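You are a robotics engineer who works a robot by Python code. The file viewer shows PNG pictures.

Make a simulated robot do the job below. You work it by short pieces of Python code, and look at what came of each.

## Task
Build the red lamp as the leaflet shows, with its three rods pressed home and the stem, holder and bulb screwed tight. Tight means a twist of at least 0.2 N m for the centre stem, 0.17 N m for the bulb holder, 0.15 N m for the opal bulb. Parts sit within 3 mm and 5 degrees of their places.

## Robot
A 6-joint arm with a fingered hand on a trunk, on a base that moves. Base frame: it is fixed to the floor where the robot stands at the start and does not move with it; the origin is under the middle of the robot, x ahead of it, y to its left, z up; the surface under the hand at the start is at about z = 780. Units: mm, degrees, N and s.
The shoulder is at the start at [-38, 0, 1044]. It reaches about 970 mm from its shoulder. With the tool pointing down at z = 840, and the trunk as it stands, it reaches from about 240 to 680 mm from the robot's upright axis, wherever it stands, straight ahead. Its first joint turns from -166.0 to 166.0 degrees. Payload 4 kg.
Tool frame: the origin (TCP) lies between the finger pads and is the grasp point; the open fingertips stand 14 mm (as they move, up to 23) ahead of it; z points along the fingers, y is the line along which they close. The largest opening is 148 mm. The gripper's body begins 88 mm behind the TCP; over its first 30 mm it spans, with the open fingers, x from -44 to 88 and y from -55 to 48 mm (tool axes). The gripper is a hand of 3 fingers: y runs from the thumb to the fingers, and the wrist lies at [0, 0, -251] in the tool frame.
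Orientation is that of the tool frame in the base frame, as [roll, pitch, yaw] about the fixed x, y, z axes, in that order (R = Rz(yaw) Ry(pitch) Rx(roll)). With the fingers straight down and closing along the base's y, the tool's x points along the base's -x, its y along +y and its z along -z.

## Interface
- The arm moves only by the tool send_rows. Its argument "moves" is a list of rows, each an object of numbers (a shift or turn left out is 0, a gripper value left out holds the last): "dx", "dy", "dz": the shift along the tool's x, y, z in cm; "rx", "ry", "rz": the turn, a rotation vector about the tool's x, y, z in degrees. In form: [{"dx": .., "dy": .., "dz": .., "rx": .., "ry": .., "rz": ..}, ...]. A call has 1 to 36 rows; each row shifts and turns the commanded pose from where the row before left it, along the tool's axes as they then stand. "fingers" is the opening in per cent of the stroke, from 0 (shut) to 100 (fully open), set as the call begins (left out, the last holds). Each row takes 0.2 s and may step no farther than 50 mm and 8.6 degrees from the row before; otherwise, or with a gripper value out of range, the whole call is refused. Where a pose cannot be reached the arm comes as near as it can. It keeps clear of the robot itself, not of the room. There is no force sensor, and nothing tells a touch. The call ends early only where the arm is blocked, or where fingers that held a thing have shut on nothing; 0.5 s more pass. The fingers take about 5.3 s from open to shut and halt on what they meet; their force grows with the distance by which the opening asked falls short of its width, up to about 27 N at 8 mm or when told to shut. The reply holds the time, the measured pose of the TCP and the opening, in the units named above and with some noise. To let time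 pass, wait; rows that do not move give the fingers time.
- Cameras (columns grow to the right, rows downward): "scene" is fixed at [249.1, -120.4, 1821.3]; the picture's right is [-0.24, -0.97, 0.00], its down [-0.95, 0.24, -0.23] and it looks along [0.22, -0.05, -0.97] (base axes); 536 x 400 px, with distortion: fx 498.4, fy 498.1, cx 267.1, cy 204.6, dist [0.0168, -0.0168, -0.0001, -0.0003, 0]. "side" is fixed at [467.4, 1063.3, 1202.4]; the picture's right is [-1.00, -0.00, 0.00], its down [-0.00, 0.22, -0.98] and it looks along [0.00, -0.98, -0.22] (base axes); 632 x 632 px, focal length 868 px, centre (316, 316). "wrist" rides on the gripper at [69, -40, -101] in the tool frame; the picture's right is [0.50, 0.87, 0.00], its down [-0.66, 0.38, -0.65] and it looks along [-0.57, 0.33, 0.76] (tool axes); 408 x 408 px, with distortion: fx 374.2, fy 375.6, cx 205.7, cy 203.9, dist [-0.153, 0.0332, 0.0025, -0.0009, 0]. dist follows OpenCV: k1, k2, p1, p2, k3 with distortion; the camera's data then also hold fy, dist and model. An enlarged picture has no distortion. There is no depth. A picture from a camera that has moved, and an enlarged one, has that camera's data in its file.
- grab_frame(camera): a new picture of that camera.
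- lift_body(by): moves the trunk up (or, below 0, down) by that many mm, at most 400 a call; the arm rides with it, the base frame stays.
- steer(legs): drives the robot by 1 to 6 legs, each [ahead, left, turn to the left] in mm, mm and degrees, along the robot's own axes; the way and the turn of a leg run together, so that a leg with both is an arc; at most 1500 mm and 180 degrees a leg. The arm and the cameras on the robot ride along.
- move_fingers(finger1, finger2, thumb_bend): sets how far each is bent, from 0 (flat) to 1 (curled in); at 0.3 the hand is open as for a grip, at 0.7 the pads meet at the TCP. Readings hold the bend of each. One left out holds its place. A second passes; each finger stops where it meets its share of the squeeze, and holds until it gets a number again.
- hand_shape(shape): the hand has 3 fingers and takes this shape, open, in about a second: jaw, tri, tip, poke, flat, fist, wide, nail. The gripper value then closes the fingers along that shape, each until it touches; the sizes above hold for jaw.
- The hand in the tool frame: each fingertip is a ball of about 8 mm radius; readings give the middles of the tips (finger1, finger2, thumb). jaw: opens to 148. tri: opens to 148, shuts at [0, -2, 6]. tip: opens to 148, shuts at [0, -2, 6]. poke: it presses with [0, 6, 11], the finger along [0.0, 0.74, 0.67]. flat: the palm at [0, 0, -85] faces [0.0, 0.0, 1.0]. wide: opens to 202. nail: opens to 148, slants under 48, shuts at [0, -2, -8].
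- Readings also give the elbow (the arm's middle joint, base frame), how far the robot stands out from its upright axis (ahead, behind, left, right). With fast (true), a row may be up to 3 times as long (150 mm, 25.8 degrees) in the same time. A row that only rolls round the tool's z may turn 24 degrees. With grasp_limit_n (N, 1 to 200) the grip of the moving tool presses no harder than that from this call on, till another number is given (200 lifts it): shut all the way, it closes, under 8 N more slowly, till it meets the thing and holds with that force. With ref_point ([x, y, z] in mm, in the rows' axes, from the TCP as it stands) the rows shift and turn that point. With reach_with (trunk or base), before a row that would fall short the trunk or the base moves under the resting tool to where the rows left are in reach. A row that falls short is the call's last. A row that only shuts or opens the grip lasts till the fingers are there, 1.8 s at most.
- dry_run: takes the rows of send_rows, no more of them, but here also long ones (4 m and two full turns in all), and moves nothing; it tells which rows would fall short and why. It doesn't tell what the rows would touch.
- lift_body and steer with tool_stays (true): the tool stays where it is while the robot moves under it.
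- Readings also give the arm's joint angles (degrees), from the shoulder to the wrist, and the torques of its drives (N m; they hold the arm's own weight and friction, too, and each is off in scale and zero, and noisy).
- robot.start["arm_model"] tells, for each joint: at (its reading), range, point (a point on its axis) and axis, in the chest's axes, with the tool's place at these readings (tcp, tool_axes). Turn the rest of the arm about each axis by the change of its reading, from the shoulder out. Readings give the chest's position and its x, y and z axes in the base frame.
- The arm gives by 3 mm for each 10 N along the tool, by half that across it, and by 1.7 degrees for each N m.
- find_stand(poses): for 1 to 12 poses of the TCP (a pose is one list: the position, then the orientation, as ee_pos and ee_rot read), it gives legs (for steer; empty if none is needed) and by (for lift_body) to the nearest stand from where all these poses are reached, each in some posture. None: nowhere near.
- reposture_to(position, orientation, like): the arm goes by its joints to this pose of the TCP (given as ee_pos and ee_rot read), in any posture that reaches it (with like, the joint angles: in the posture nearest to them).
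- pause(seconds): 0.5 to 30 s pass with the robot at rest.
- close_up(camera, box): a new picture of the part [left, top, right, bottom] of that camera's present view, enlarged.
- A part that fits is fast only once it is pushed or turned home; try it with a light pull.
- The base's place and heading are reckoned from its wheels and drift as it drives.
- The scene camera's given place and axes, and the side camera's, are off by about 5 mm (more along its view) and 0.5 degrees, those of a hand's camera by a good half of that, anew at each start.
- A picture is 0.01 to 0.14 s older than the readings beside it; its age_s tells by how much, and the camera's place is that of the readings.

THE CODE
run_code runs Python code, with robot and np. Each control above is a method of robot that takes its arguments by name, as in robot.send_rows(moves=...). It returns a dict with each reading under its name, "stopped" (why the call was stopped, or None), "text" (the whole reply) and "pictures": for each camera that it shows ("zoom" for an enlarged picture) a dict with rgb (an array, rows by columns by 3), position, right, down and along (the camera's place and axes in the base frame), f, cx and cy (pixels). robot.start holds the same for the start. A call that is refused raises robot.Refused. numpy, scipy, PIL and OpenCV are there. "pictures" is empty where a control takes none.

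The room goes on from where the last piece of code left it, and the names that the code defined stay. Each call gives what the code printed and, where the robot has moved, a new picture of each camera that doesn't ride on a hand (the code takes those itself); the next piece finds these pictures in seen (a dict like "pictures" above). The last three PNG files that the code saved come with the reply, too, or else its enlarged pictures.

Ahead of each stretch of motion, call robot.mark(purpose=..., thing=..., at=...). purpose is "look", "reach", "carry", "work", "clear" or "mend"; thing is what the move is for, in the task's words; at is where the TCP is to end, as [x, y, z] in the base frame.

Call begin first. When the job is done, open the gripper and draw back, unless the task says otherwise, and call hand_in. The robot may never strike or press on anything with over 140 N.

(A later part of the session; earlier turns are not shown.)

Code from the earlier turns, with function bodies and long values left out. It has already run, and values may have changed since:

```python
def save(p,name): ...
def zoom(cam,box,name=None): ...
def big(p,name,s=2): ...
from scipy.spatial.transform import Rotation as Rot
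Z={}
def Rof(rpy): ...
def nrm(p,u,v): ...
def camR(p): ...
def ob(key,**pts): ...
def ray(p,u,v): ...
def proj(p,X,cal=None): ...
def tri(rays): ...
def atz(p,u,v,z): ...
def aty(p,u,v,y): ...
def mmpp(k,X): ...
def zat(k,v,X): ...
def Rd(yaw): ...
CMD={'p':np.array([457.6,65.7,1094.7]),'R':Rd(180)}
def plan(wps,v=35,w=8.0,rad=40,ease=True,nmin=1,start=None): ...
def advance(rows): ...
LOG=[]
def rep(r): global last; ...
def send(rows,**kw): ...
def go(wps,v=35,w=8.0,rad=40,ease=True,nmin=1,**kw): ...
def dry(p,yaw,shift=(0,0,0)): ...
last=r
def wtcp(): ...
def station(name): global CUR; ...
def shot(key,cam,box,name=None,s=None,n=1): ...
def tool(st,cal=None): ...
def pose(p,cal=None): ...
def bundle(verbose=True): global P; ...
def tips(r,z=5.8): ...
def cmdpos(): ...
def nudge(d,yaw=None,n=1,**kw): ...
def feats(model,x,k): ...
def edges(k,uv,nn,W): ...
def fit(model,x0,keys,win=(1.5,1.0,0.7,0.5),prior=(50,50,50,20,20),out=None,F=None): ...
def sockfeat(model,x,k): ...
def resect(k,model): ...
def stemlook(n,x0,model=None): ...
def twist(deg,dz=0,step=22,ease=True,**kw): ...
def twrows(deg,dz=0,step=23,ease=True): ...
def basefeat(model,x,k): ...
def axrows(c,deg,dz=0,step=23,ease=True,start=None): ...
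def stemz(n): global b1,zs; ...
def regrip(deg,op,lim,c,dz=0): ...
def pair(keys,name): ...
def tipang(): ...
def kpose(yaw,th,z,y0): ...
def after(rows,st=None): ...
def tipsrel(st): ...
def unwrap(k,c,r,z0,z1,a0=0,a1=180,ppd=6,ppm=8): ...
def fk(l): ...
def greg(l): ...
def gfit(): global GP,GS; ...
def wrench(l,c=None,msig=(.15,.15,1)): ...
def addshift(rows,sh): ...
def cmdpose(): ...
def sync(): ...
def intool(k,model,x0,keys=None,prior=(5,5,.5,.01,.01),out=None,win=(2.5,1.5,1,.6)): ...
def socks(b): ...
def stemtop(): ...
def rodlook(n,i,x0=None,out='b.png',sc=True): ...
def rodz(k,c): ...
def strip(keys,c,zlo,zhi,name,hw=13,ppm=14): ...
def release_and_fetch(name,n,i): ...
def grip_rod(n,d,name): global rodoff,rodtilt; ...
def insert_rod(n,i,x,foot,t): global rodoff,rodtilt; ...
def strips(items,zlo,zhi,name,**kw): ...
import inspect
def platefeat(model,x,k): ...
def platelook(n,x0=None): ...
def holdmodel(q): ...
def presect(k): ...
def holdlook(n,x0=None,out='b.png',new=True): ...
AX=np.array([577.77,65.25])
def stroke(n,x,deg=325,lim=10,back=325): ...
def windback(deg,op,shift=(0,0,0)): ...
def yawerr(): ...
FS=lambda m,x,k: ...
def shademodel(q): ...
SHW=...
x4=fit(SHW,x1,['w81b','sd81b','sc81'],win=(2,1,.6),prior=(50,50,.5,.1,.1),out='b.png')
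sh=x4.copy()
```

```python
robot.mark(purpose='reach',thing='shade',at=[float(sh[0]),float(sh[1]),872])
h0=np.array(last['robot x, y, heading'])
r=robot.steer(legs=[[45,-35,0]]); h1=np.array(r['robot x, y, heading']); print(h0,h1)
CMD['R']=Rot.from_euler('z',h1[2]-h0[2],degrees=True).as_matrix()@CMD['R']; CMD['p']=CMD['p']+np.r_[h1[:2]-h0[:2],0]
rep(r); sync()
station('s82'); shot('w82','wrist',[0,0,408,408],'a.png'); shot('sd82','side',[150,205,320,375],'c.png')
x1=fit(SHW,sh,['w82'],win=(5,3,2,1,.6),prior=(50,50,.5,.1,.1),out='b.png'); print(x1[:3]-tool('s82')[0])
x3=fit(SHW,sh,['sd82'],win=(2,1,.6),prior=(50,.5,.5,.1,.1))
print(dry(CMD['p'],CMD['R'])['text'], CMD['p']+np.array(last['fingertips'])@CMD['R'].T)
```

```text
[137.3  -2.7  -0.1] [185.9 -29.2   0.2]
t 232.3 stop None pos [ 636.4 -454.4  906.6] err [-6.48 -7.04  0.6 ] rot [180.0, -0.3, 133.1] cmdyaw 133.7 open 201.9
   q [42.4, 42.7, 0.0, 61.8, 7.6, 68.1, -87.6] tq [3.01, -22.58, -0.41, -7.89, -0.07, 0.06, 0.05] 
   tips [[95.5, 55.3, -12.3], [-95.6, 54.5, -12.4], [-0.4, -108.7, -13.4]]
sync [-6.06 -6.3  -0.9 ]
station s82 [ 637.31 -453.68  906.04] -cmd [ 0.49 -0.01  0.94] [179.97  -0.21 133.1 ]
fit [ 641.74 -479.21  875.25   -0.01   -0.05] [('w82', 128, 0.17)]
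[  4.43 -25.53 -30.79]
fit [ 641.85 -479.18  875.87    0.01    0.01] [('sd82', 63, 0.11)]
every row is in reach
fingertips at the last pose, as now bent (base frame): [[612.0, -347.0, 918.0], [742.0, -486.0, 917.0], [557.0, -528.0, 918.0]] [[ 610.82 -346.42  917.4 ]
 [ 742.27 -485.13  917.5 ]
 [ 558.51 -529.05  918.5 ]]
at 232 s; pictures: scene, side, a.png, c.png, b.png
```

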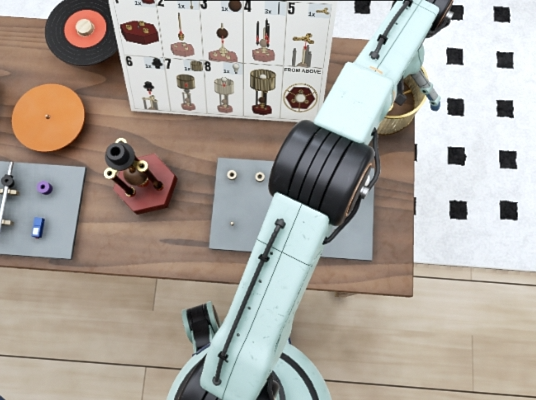

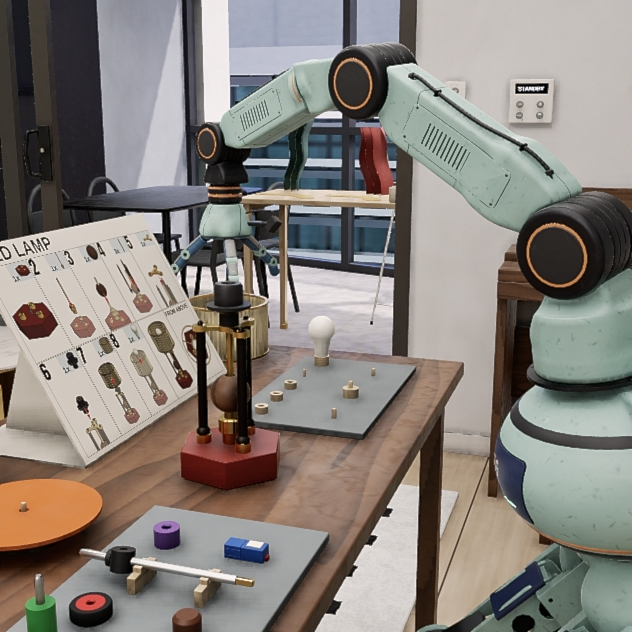

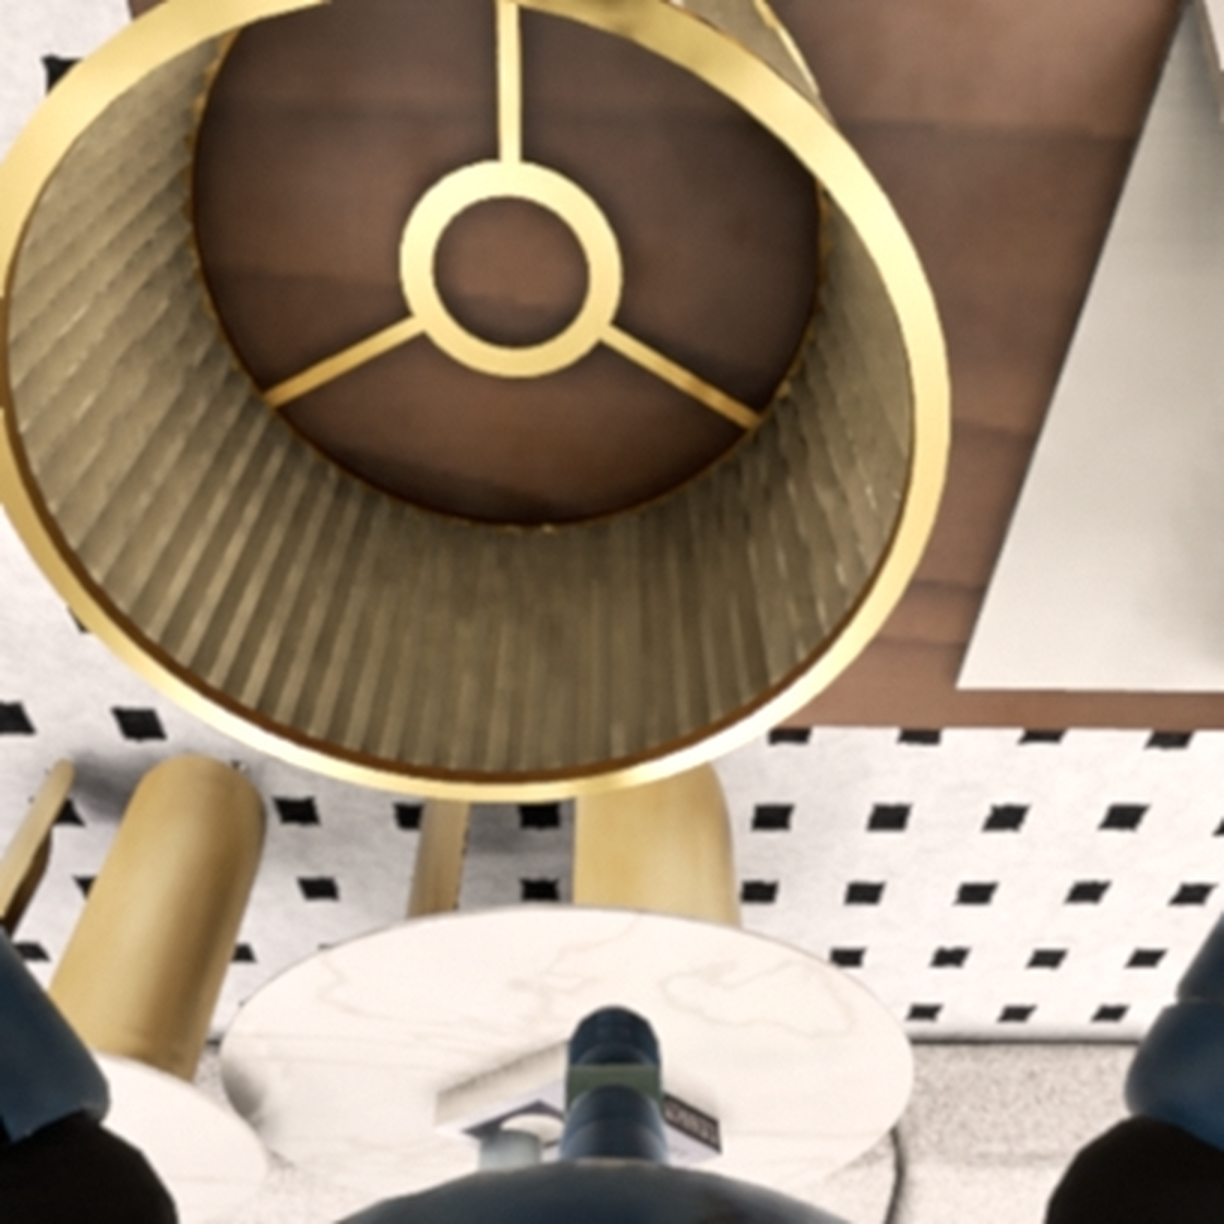

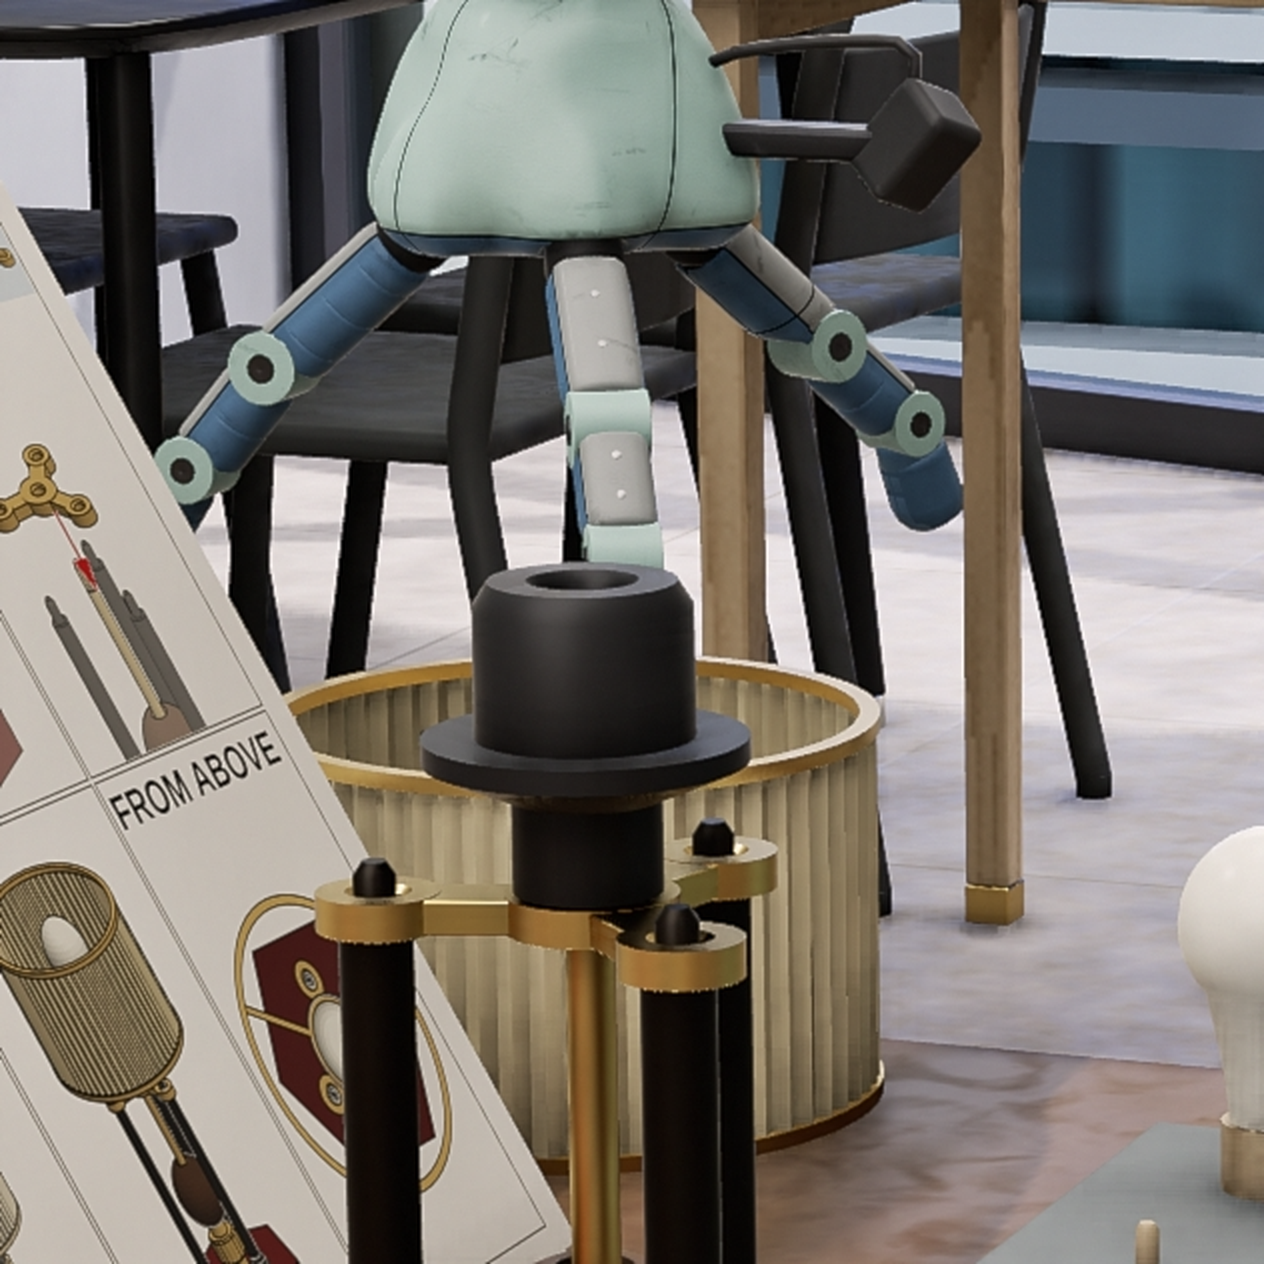

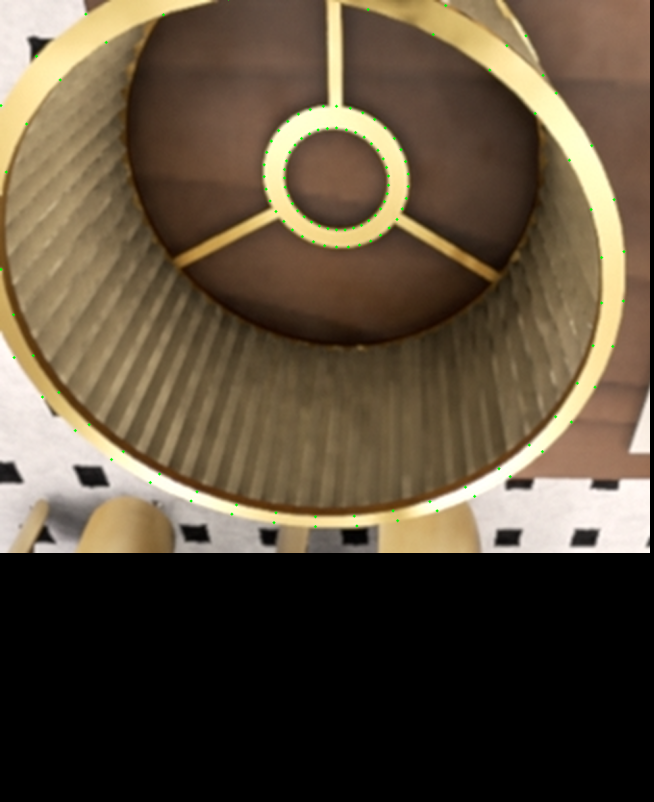

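```python
def syncR():
    cols=[]
    for k in ('dx','dy','dz'):
        f=lambda s:np.mean(robot.dry_run(moves=[{k:s}])['fingertips at the last pose, as now bent (base frame)'],0)
        cols.append((f(150.)-f(-150.))/3000)
    U,_,V=np.linalg.svd(np.array(cols).T); R=U@V
    print('syncR',np.degrees(Rot.from_matrix(R@CMD['R'].T).as_rotvec()),np.linalg.norm(cols,axis=1)); CMD['R']=R
syncR(); sync()
rows=plan([([sh[0]+.5,sh[1]-.5,897],130.4),([sh[0]+.5,sh[1]-.5,872],None)],v=12,rad=10)
r=robot.dry_run(moves=rows); print(r['text'])
if 'every row' in r['text']:
    send(rows,fingers=84)
    station('s83'); shot('w83','wrist',[0,0,408,408],'a.png'); shot('sd83','side',[160,225,305,370],'c.png')
    x1=fit(SHW,sh,['w83'],win=(5,3,2,1,.6),prior=(50,50,.5,.1,.1),out='b.png'); print(x1[:3]-tool('s83')[0])
```

```text
syncR [ 0.12  0.06 -0.65] [1. 1. 1.]
sync [-0.02  0.03  0.  ]
every row is in reach
fingertips at the last pose, as now bent (base frame): [[623.0, -372.0, 884.0], [746.0, -516.0, 884.0], [560.0, -550.0, 885.0]]
t 234.1 stop None pos [ 641.3 -479.8  875.1] err [-1.31 -0.15  3.1 ] rot [179.9, -0.3, 130.6] cmdyaw 130.4 open 167.5
   q [43.5, 49.4, 0.0, 54.5, 7.7, 68.9, -86.2] tq [4.03, -23.5, -0.42, -7.27, 0.04, -0.06, -0.06] 
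   tips [[80.6, 47.0, -0.9], [-80.7, 46.9, -1.3], [-0.1, -93.1, -1.0]]
station s83 [ 643.   -480.8   873.51] -cmd [ 0.39 -1.15  1.51] [179.97  -0.3  130.58]
fit [ 638.92 -482.16  875.09   -0.04   -0.04] [('w83', 120, 0.13)]
[-4.08 -1.36  1.59]
at 234 s; pictures: scene, side, a.png, c.png, b.png
```

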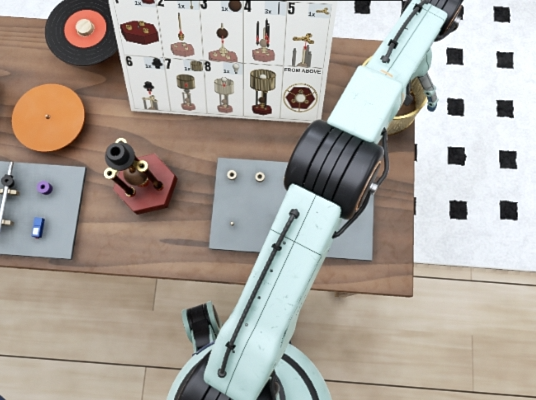

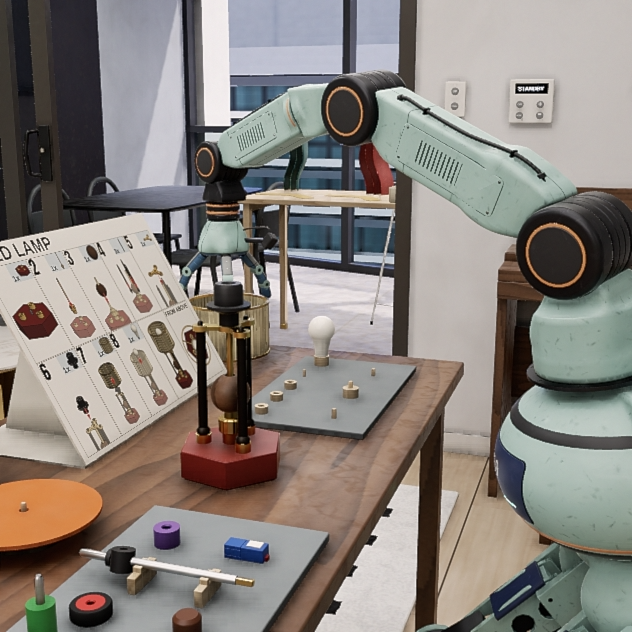

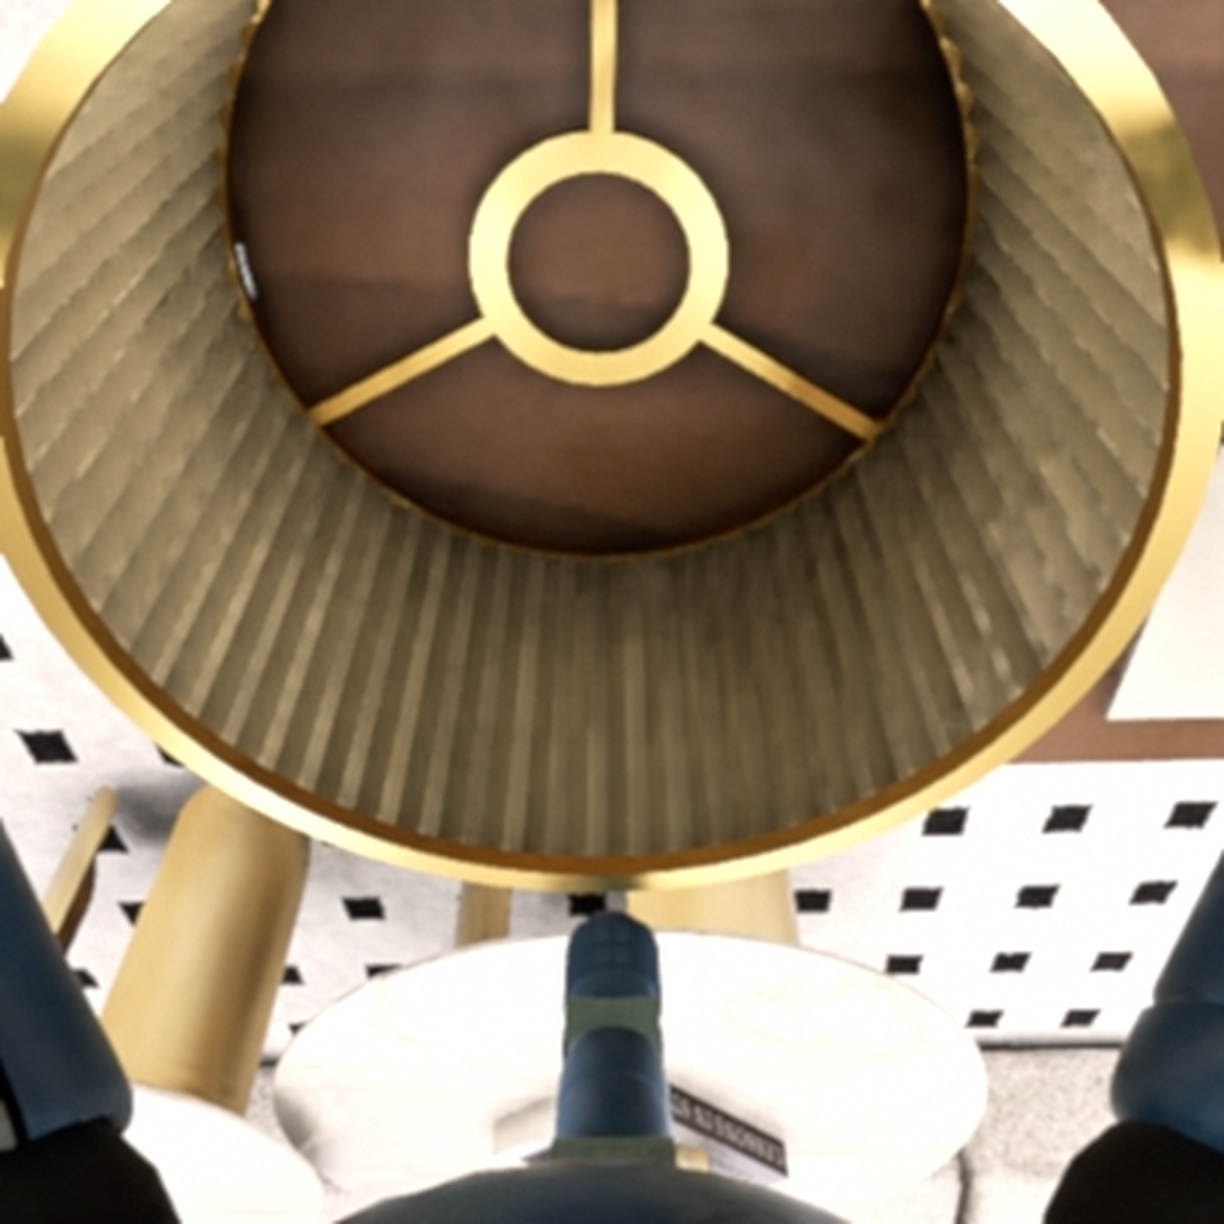

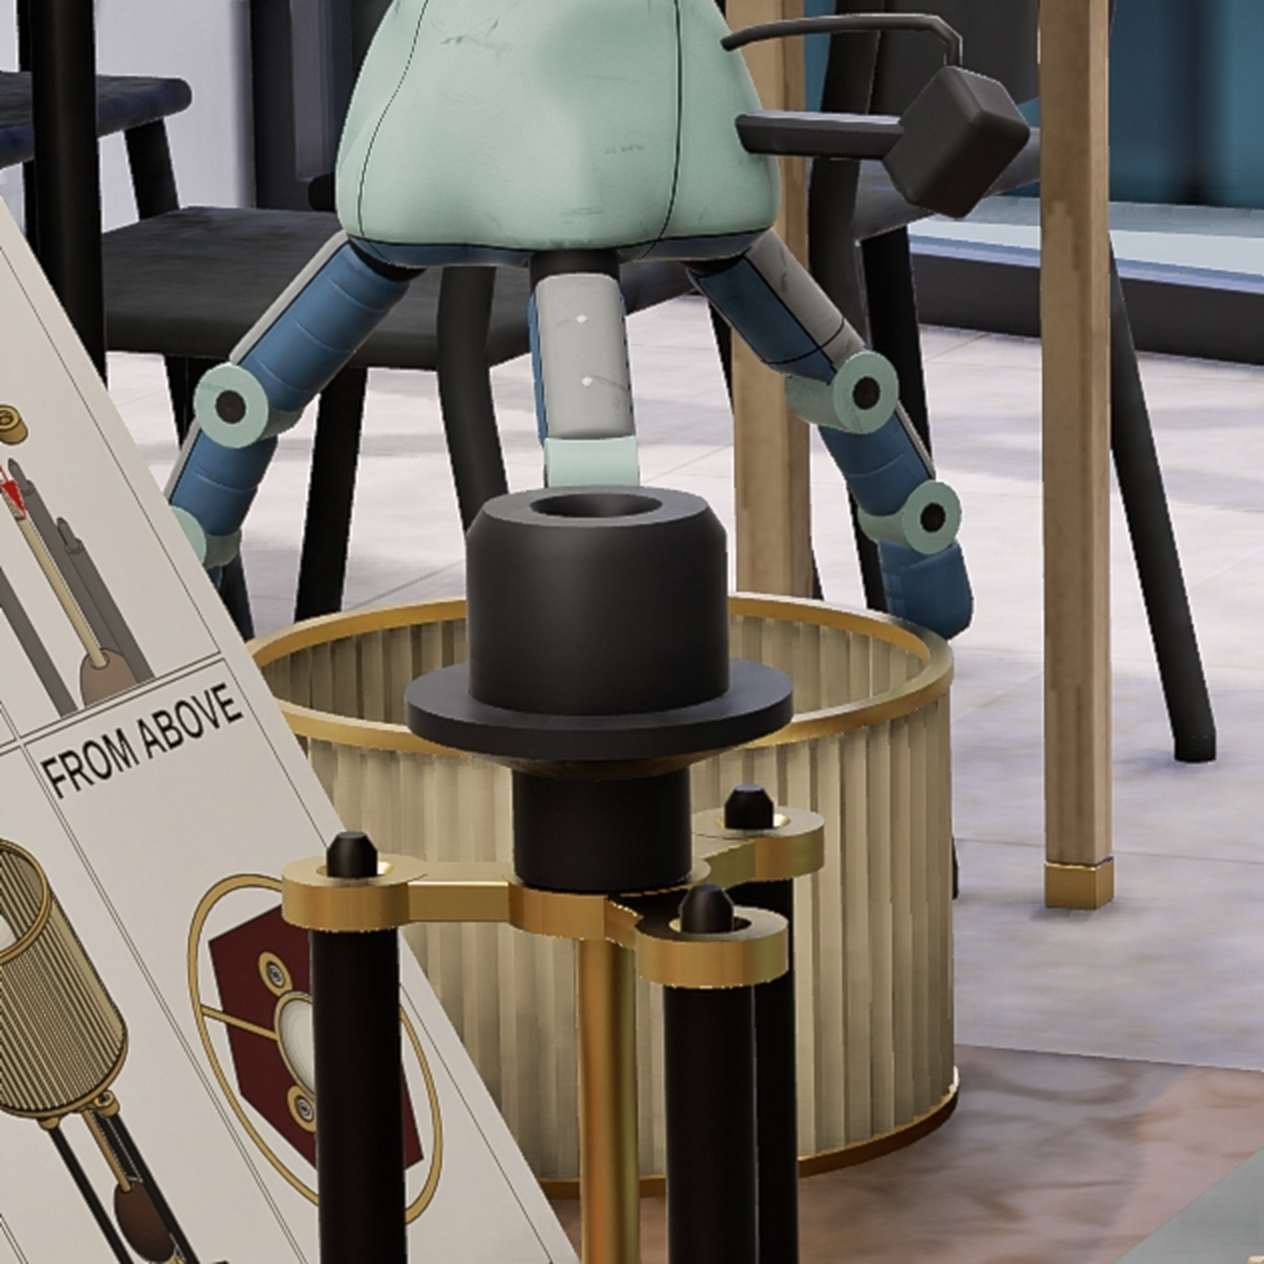

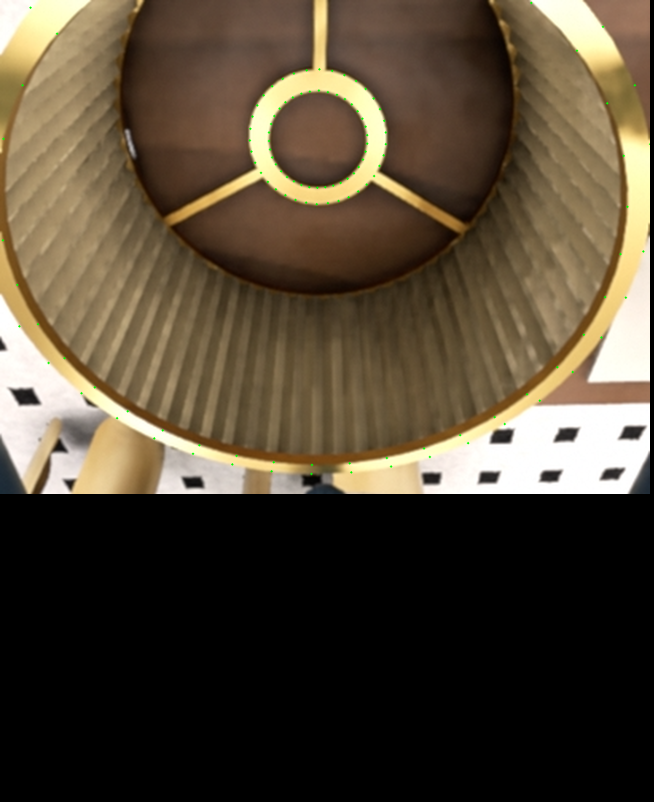

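```python
x3=fit(SHW,sh,['sd83'],win=(2,1,.6),prior=(50,.5,.5,.1,.1))
sync(); d=x1[:3]-tool('s83')[0]
rows=plan([(CMD['p']+[d[0]*.9,d[1]*.9,-2.8],None)],ease=False,nmin=2)
send(rows)
station('s84'); shot('w84','wrist',[0,0,408,408],'a.png')
x1=fit(SHW,x1,['w84'],win=(5,3,2,1,.6),prior=(50,50,.5,.1,.1),out='b.png'); d=x1[:3]-tool('s84')[0]; print(d)
if np.hypot(*d[:2])<2.5 and 2.5<d[2]<8:
    send([{'dx':0}],fingers=0,grasp_limit_n=12)
    station('s85'); shot('w85','wrist',[0,0,408,408],'a.png'); shot('sd85','side',[160,225,305,370],'c.png')
    x1=fit(SHW,x1,['w85'],win=(5,3,2,1,.6),prior=(50,50,5,2,2),out='b.png'); d=x1[:3]-tool('s85')[0]; print(d,wrench(last)[0])
```

```text
fit [ 639.92 -479.22  876.39    0.03   -0.  ] [('sd83', 64, 0.1)]
sync [ 0.15 -0.01  0.13]
t 234.9 stop None pos [ 638.  -481.3  870. ] err [-1.08 -0.42  0.67] rot [179.9, -0.2, 130.6] cmdyaw 130.4 open 170.5
   q [43.7, 48.9, 0.0, 56.2, 7.8, 67.8, -86.6] tq [3.62, -23.86, -0.44, -7.67, -0.07, -0.06, -0.04] 
   tips [[80.6, 47.0, -0.9], [-80.8, 46.4, -0.5], [-0.1, -93.1, -1.0]]
station s84 [ 638.78 -481.5   870.27] -cmd [-0.31 -0.63  0.93] [179.89  -0.25 130.63]
fit [ 639.06 -482.88  875.29   -0.08   -0.04] [('w84', 121, 0.11)]
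[ 0.29 -1.38  5.03]
t 237.3 stop None pos [ 638.4 -481.3  870.3] err [-0.68 -0.42  0.97] rot [-179.8, -0.3, 130.6] cmdyaw 130.4 open 144.4
   q [43.6, 49.0, 0.0, 55.8, 7.6, 68.1, -86.3] tq [3.22, -22.31, 0.32, -7.02, 0.24, -0.42, -0.05] 
   tips [[67.8, 39.3, 5.5], [-67.4, 39.1, 6.6], [-0.4, -84.5, 4.5]]
station s85 [ 639.37 -481.79  870.11] -cmd [ 0.28 -0.92  0.77] [-179.85   -0.28  130.56]
fit [ 636.83 -483.3   874.89   -0.12    0.04] [('w85', 115, 0.11)]
[-2.53 -1.51  4.78] [ 0.93 -0.74 -1.48  0.1  -0.2   0.07]
at 237 s; pictures: scene, side, a.png, c.png, b.png
```

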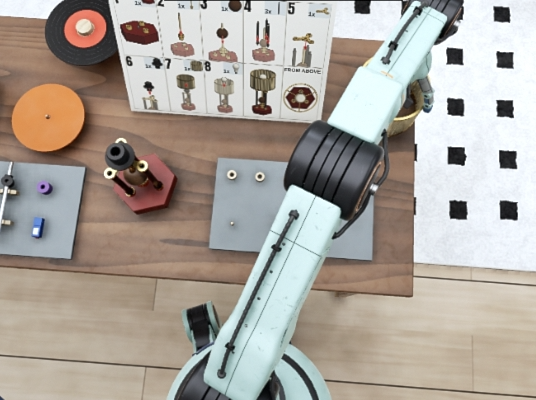

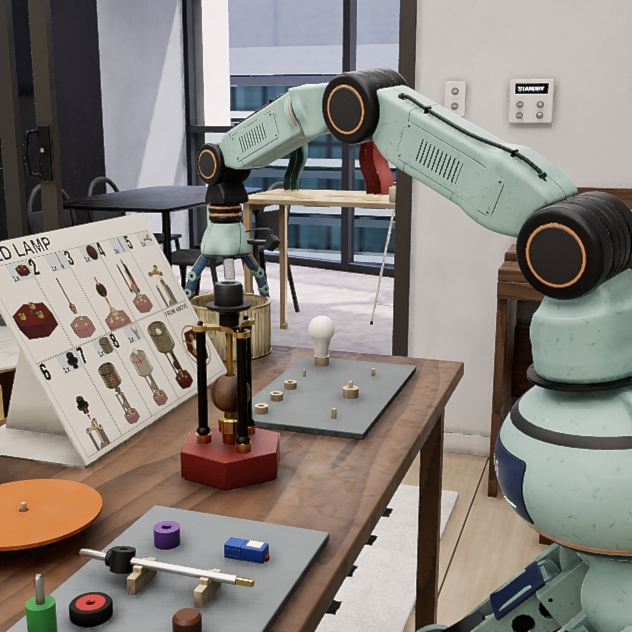

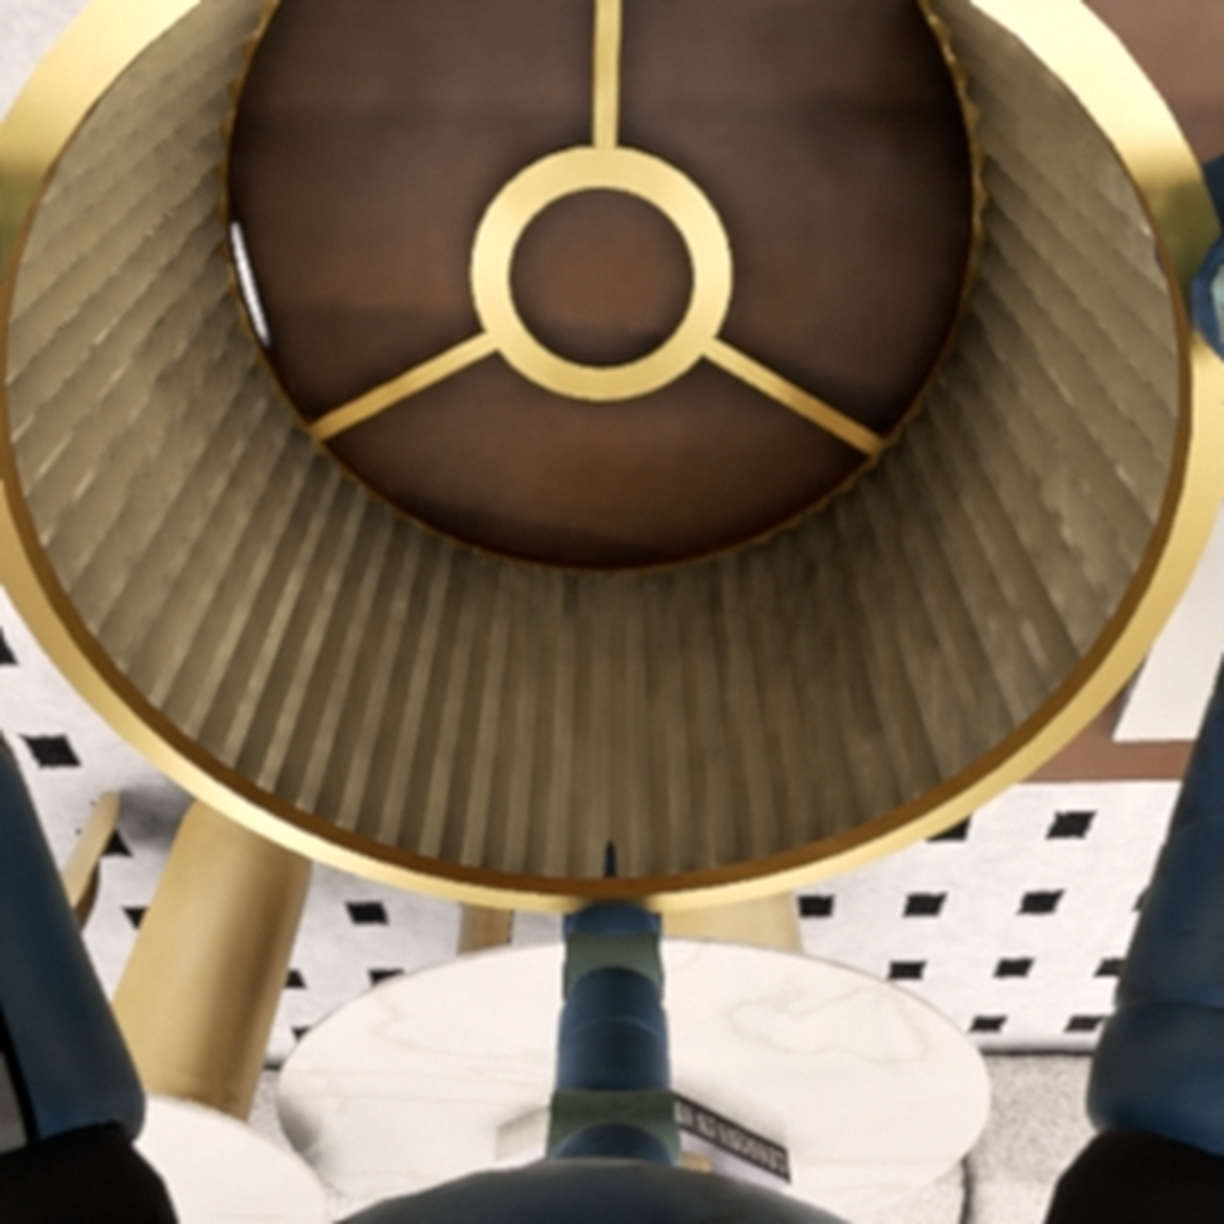

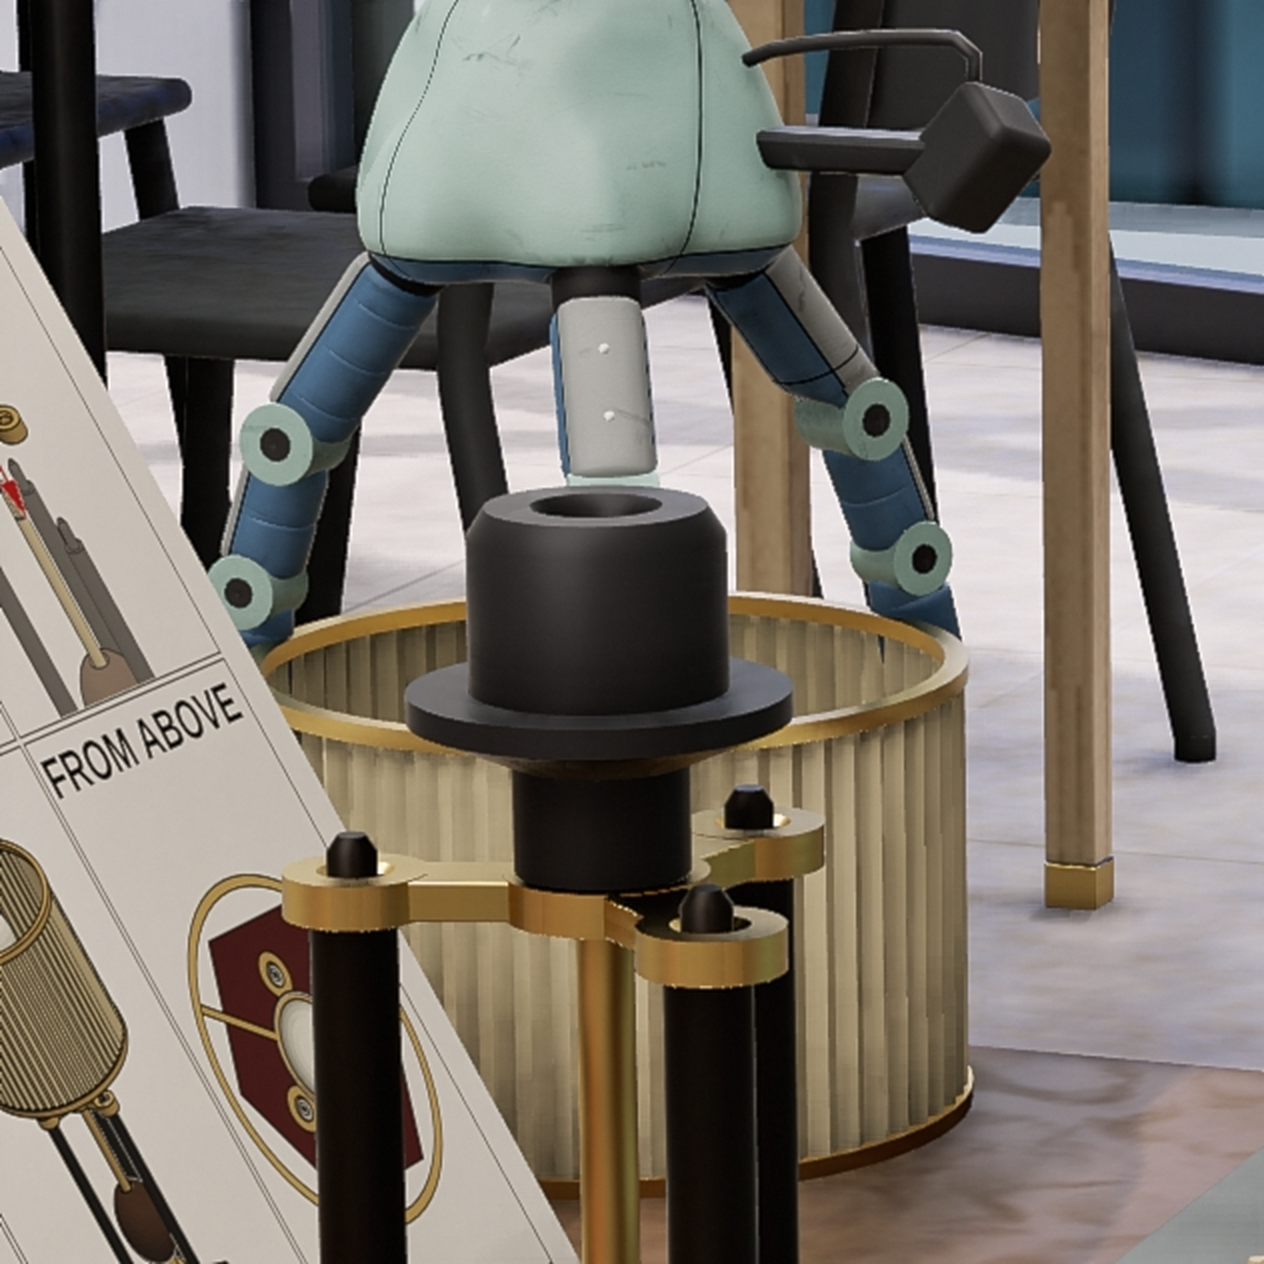

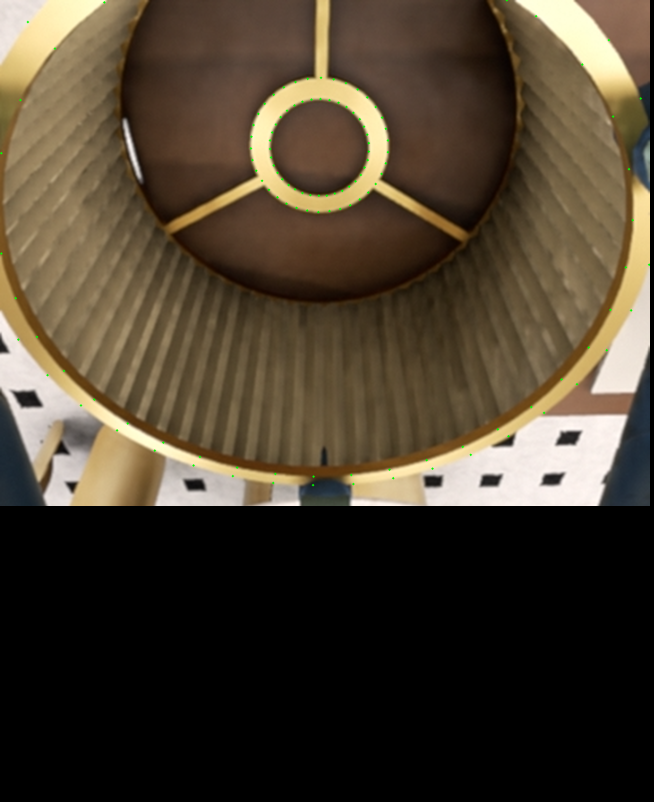

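```python
def spokefeat(m,x,k):
    A,B=feats(SHW if m is None else m,x[:5],k); A=list(A);B=list(B)
    if Z[k]['cam']!='side':
        R=Rot.from_rotvec(np.radians([-x[4],x[3],0])).as_matrix()
        for a in (0,120,240):
            u=np.array([np.cos(np.radians(a+x[5])),np.sin(np.radians(a+x[5])),0]); n=np.cross([0,0,1],u)
            for s_ in np.arange(29,62,3):
                for sg in(-2,2): p=u*s_+n*sg+[0,0,-91.4]; A.append(x[:3]+R@p);B.append(x[:3]+R@(p+.2*u))
    return np.array(A),np.array(B)
xs_=fit(None,[*x1,39.5],['w85'],win=(1.5,1,.6),prior=(50,50,5,2,2,20),F=spokefeat); print('spoke-yaw',xs_[5]-130.56)
shoff=xs_[:3]-tool('s85')[0]
sync(); robot.mark(purpose='carry',thing='shade',at=[float(AX[0]),float(AX[1]),1078])
go([(CMD['p']+[0,0,10],None),(CMD['p']+[-10,12,34],None)],v=10,rad=6)
station('s86'); shot('w86','wrist',[0,0,408,408],'a.png'); t=tool('s86')[0]
xs_=fit(None,[*(t+shoff),0,0,xs_[5]],['w86'],win=(4,3,2,1,.6),prior=(50,50,50,5,5,20),F=spokefeat,out='b.png'); d=xs_[:3]-t; print(d,wrench(last)[0])
if abs(d[2]-shoff[2])<2 and np.hypot(*xs_[3:5])<2:
    yw=130.4+59.55-xs_[5]; o=Rot.from_euler('z',yw-130.4,degrees=True).apply(d-91.4*np.r_[np.tan(np.radians(xs_[3:5])),0]); c=AX-o[:2]
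    rows=plan([([588,-400,1010],134),([c[0],-100,1134],yw),([c[0],c[1],1130],None),([c[0],c[1],1110],None)],v=30,rad=30)
    r=robot.dry_run(moves=rows); print(r['text'],len(rows))
    if 'every row' in r['text']:
        send(rows)
        station('s87'); shot('w87','wrist',[0,0,408,408],'a.png'); shot('sd87','side',[140,180,315,355],'c.png'); shot('sc87','scene',[40,85,190,215]); t=tool('s87')[0]
        xs_=fit(None,[*(t+o),0,0,59.5],['w87'],win=(4,3,2,1,.6),prior=(50,50,50,5,5,20),F=spokefeat,out='b.png'); d=xs_[:3]-t; print(d,wrench(last)[0])
```

```text
fit [ 636.85 -483.3   874.93   -0.04    0.02   38.82] [('w85', 173, 0.09)]
spoke-yaw -91.74484416370801
sync [-0.14  0.19 -0.07]
t 239.0 stop None pos [ 628.8 -470.   901.9] err [-0.15 -1.32 -1.37] rot [180.0, -0.2, 130.6] cmdyaw 130.4 open 144.4
   q [43.9, 44.0, 0.0, 60.1, 7.8, 68.7, -86.7] tq [3.78, -22.47, -0.35, -8.71, -0.02, 0.07, 0.03] 
   tips [[67.8, 39.3, 5.5], [-68.4, 39.2, 6.3], [-0.4, -84.5, 4.5]]
station s86 [ 629.01 -469.94  902.54] -cmd [ 0.06 -1.26 -0.73] [179.99  -0.2  130.62]
fit [ 626.31 -471.7   907.17   -0.31   -0.08   38.89] [('w86', 174, 0.09)]
[-2.7  -1.76  4.63] [-0.21 -0.73  1.43  0.19  0.    0.  ]
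every row is in reach
fingertips at the last pose, as now bent (base frame): [[538.0, 134.0, 1104.0], [659.0, 68.0, 1104.0], [539.0, -7.0, 1105.0]] 24
t 244.3 stop None pos [ 581.1   66.4 1108.9] err [ 1.84 -1.16 -1.1 ] rot [-179.9, -0.2, 151.1] cmdyaw 151.1 open 144.0
   q [-14.9, 0.1, 0.0, 93.4, -2.7, 76.6, -45.6] tq [0.34, -13.13, 0.1, -8.28, -0.01, 0.0, 0.01] 
   tips [[68.4, 38.3, 6.4], [-69.3, 37.9, 6.2], [0.2, -84.3, 4.3]]
station s87 [ 582.22   66.56 1109.37] -cmd [ 2.96 -1.   -0.63] [-179.88   -0.21  151.16]
fit [ 580.19   63.9  1114.09   -0.18   -0.02   59.39] [('w87', 173, 0.09)]
[-2.03 -2.66  4.73] [-0.16 -0.59  2.16  0.09 -0.02  0.03]
at 244 s; pictures: scene, side, a.png, c.png, b.png
```

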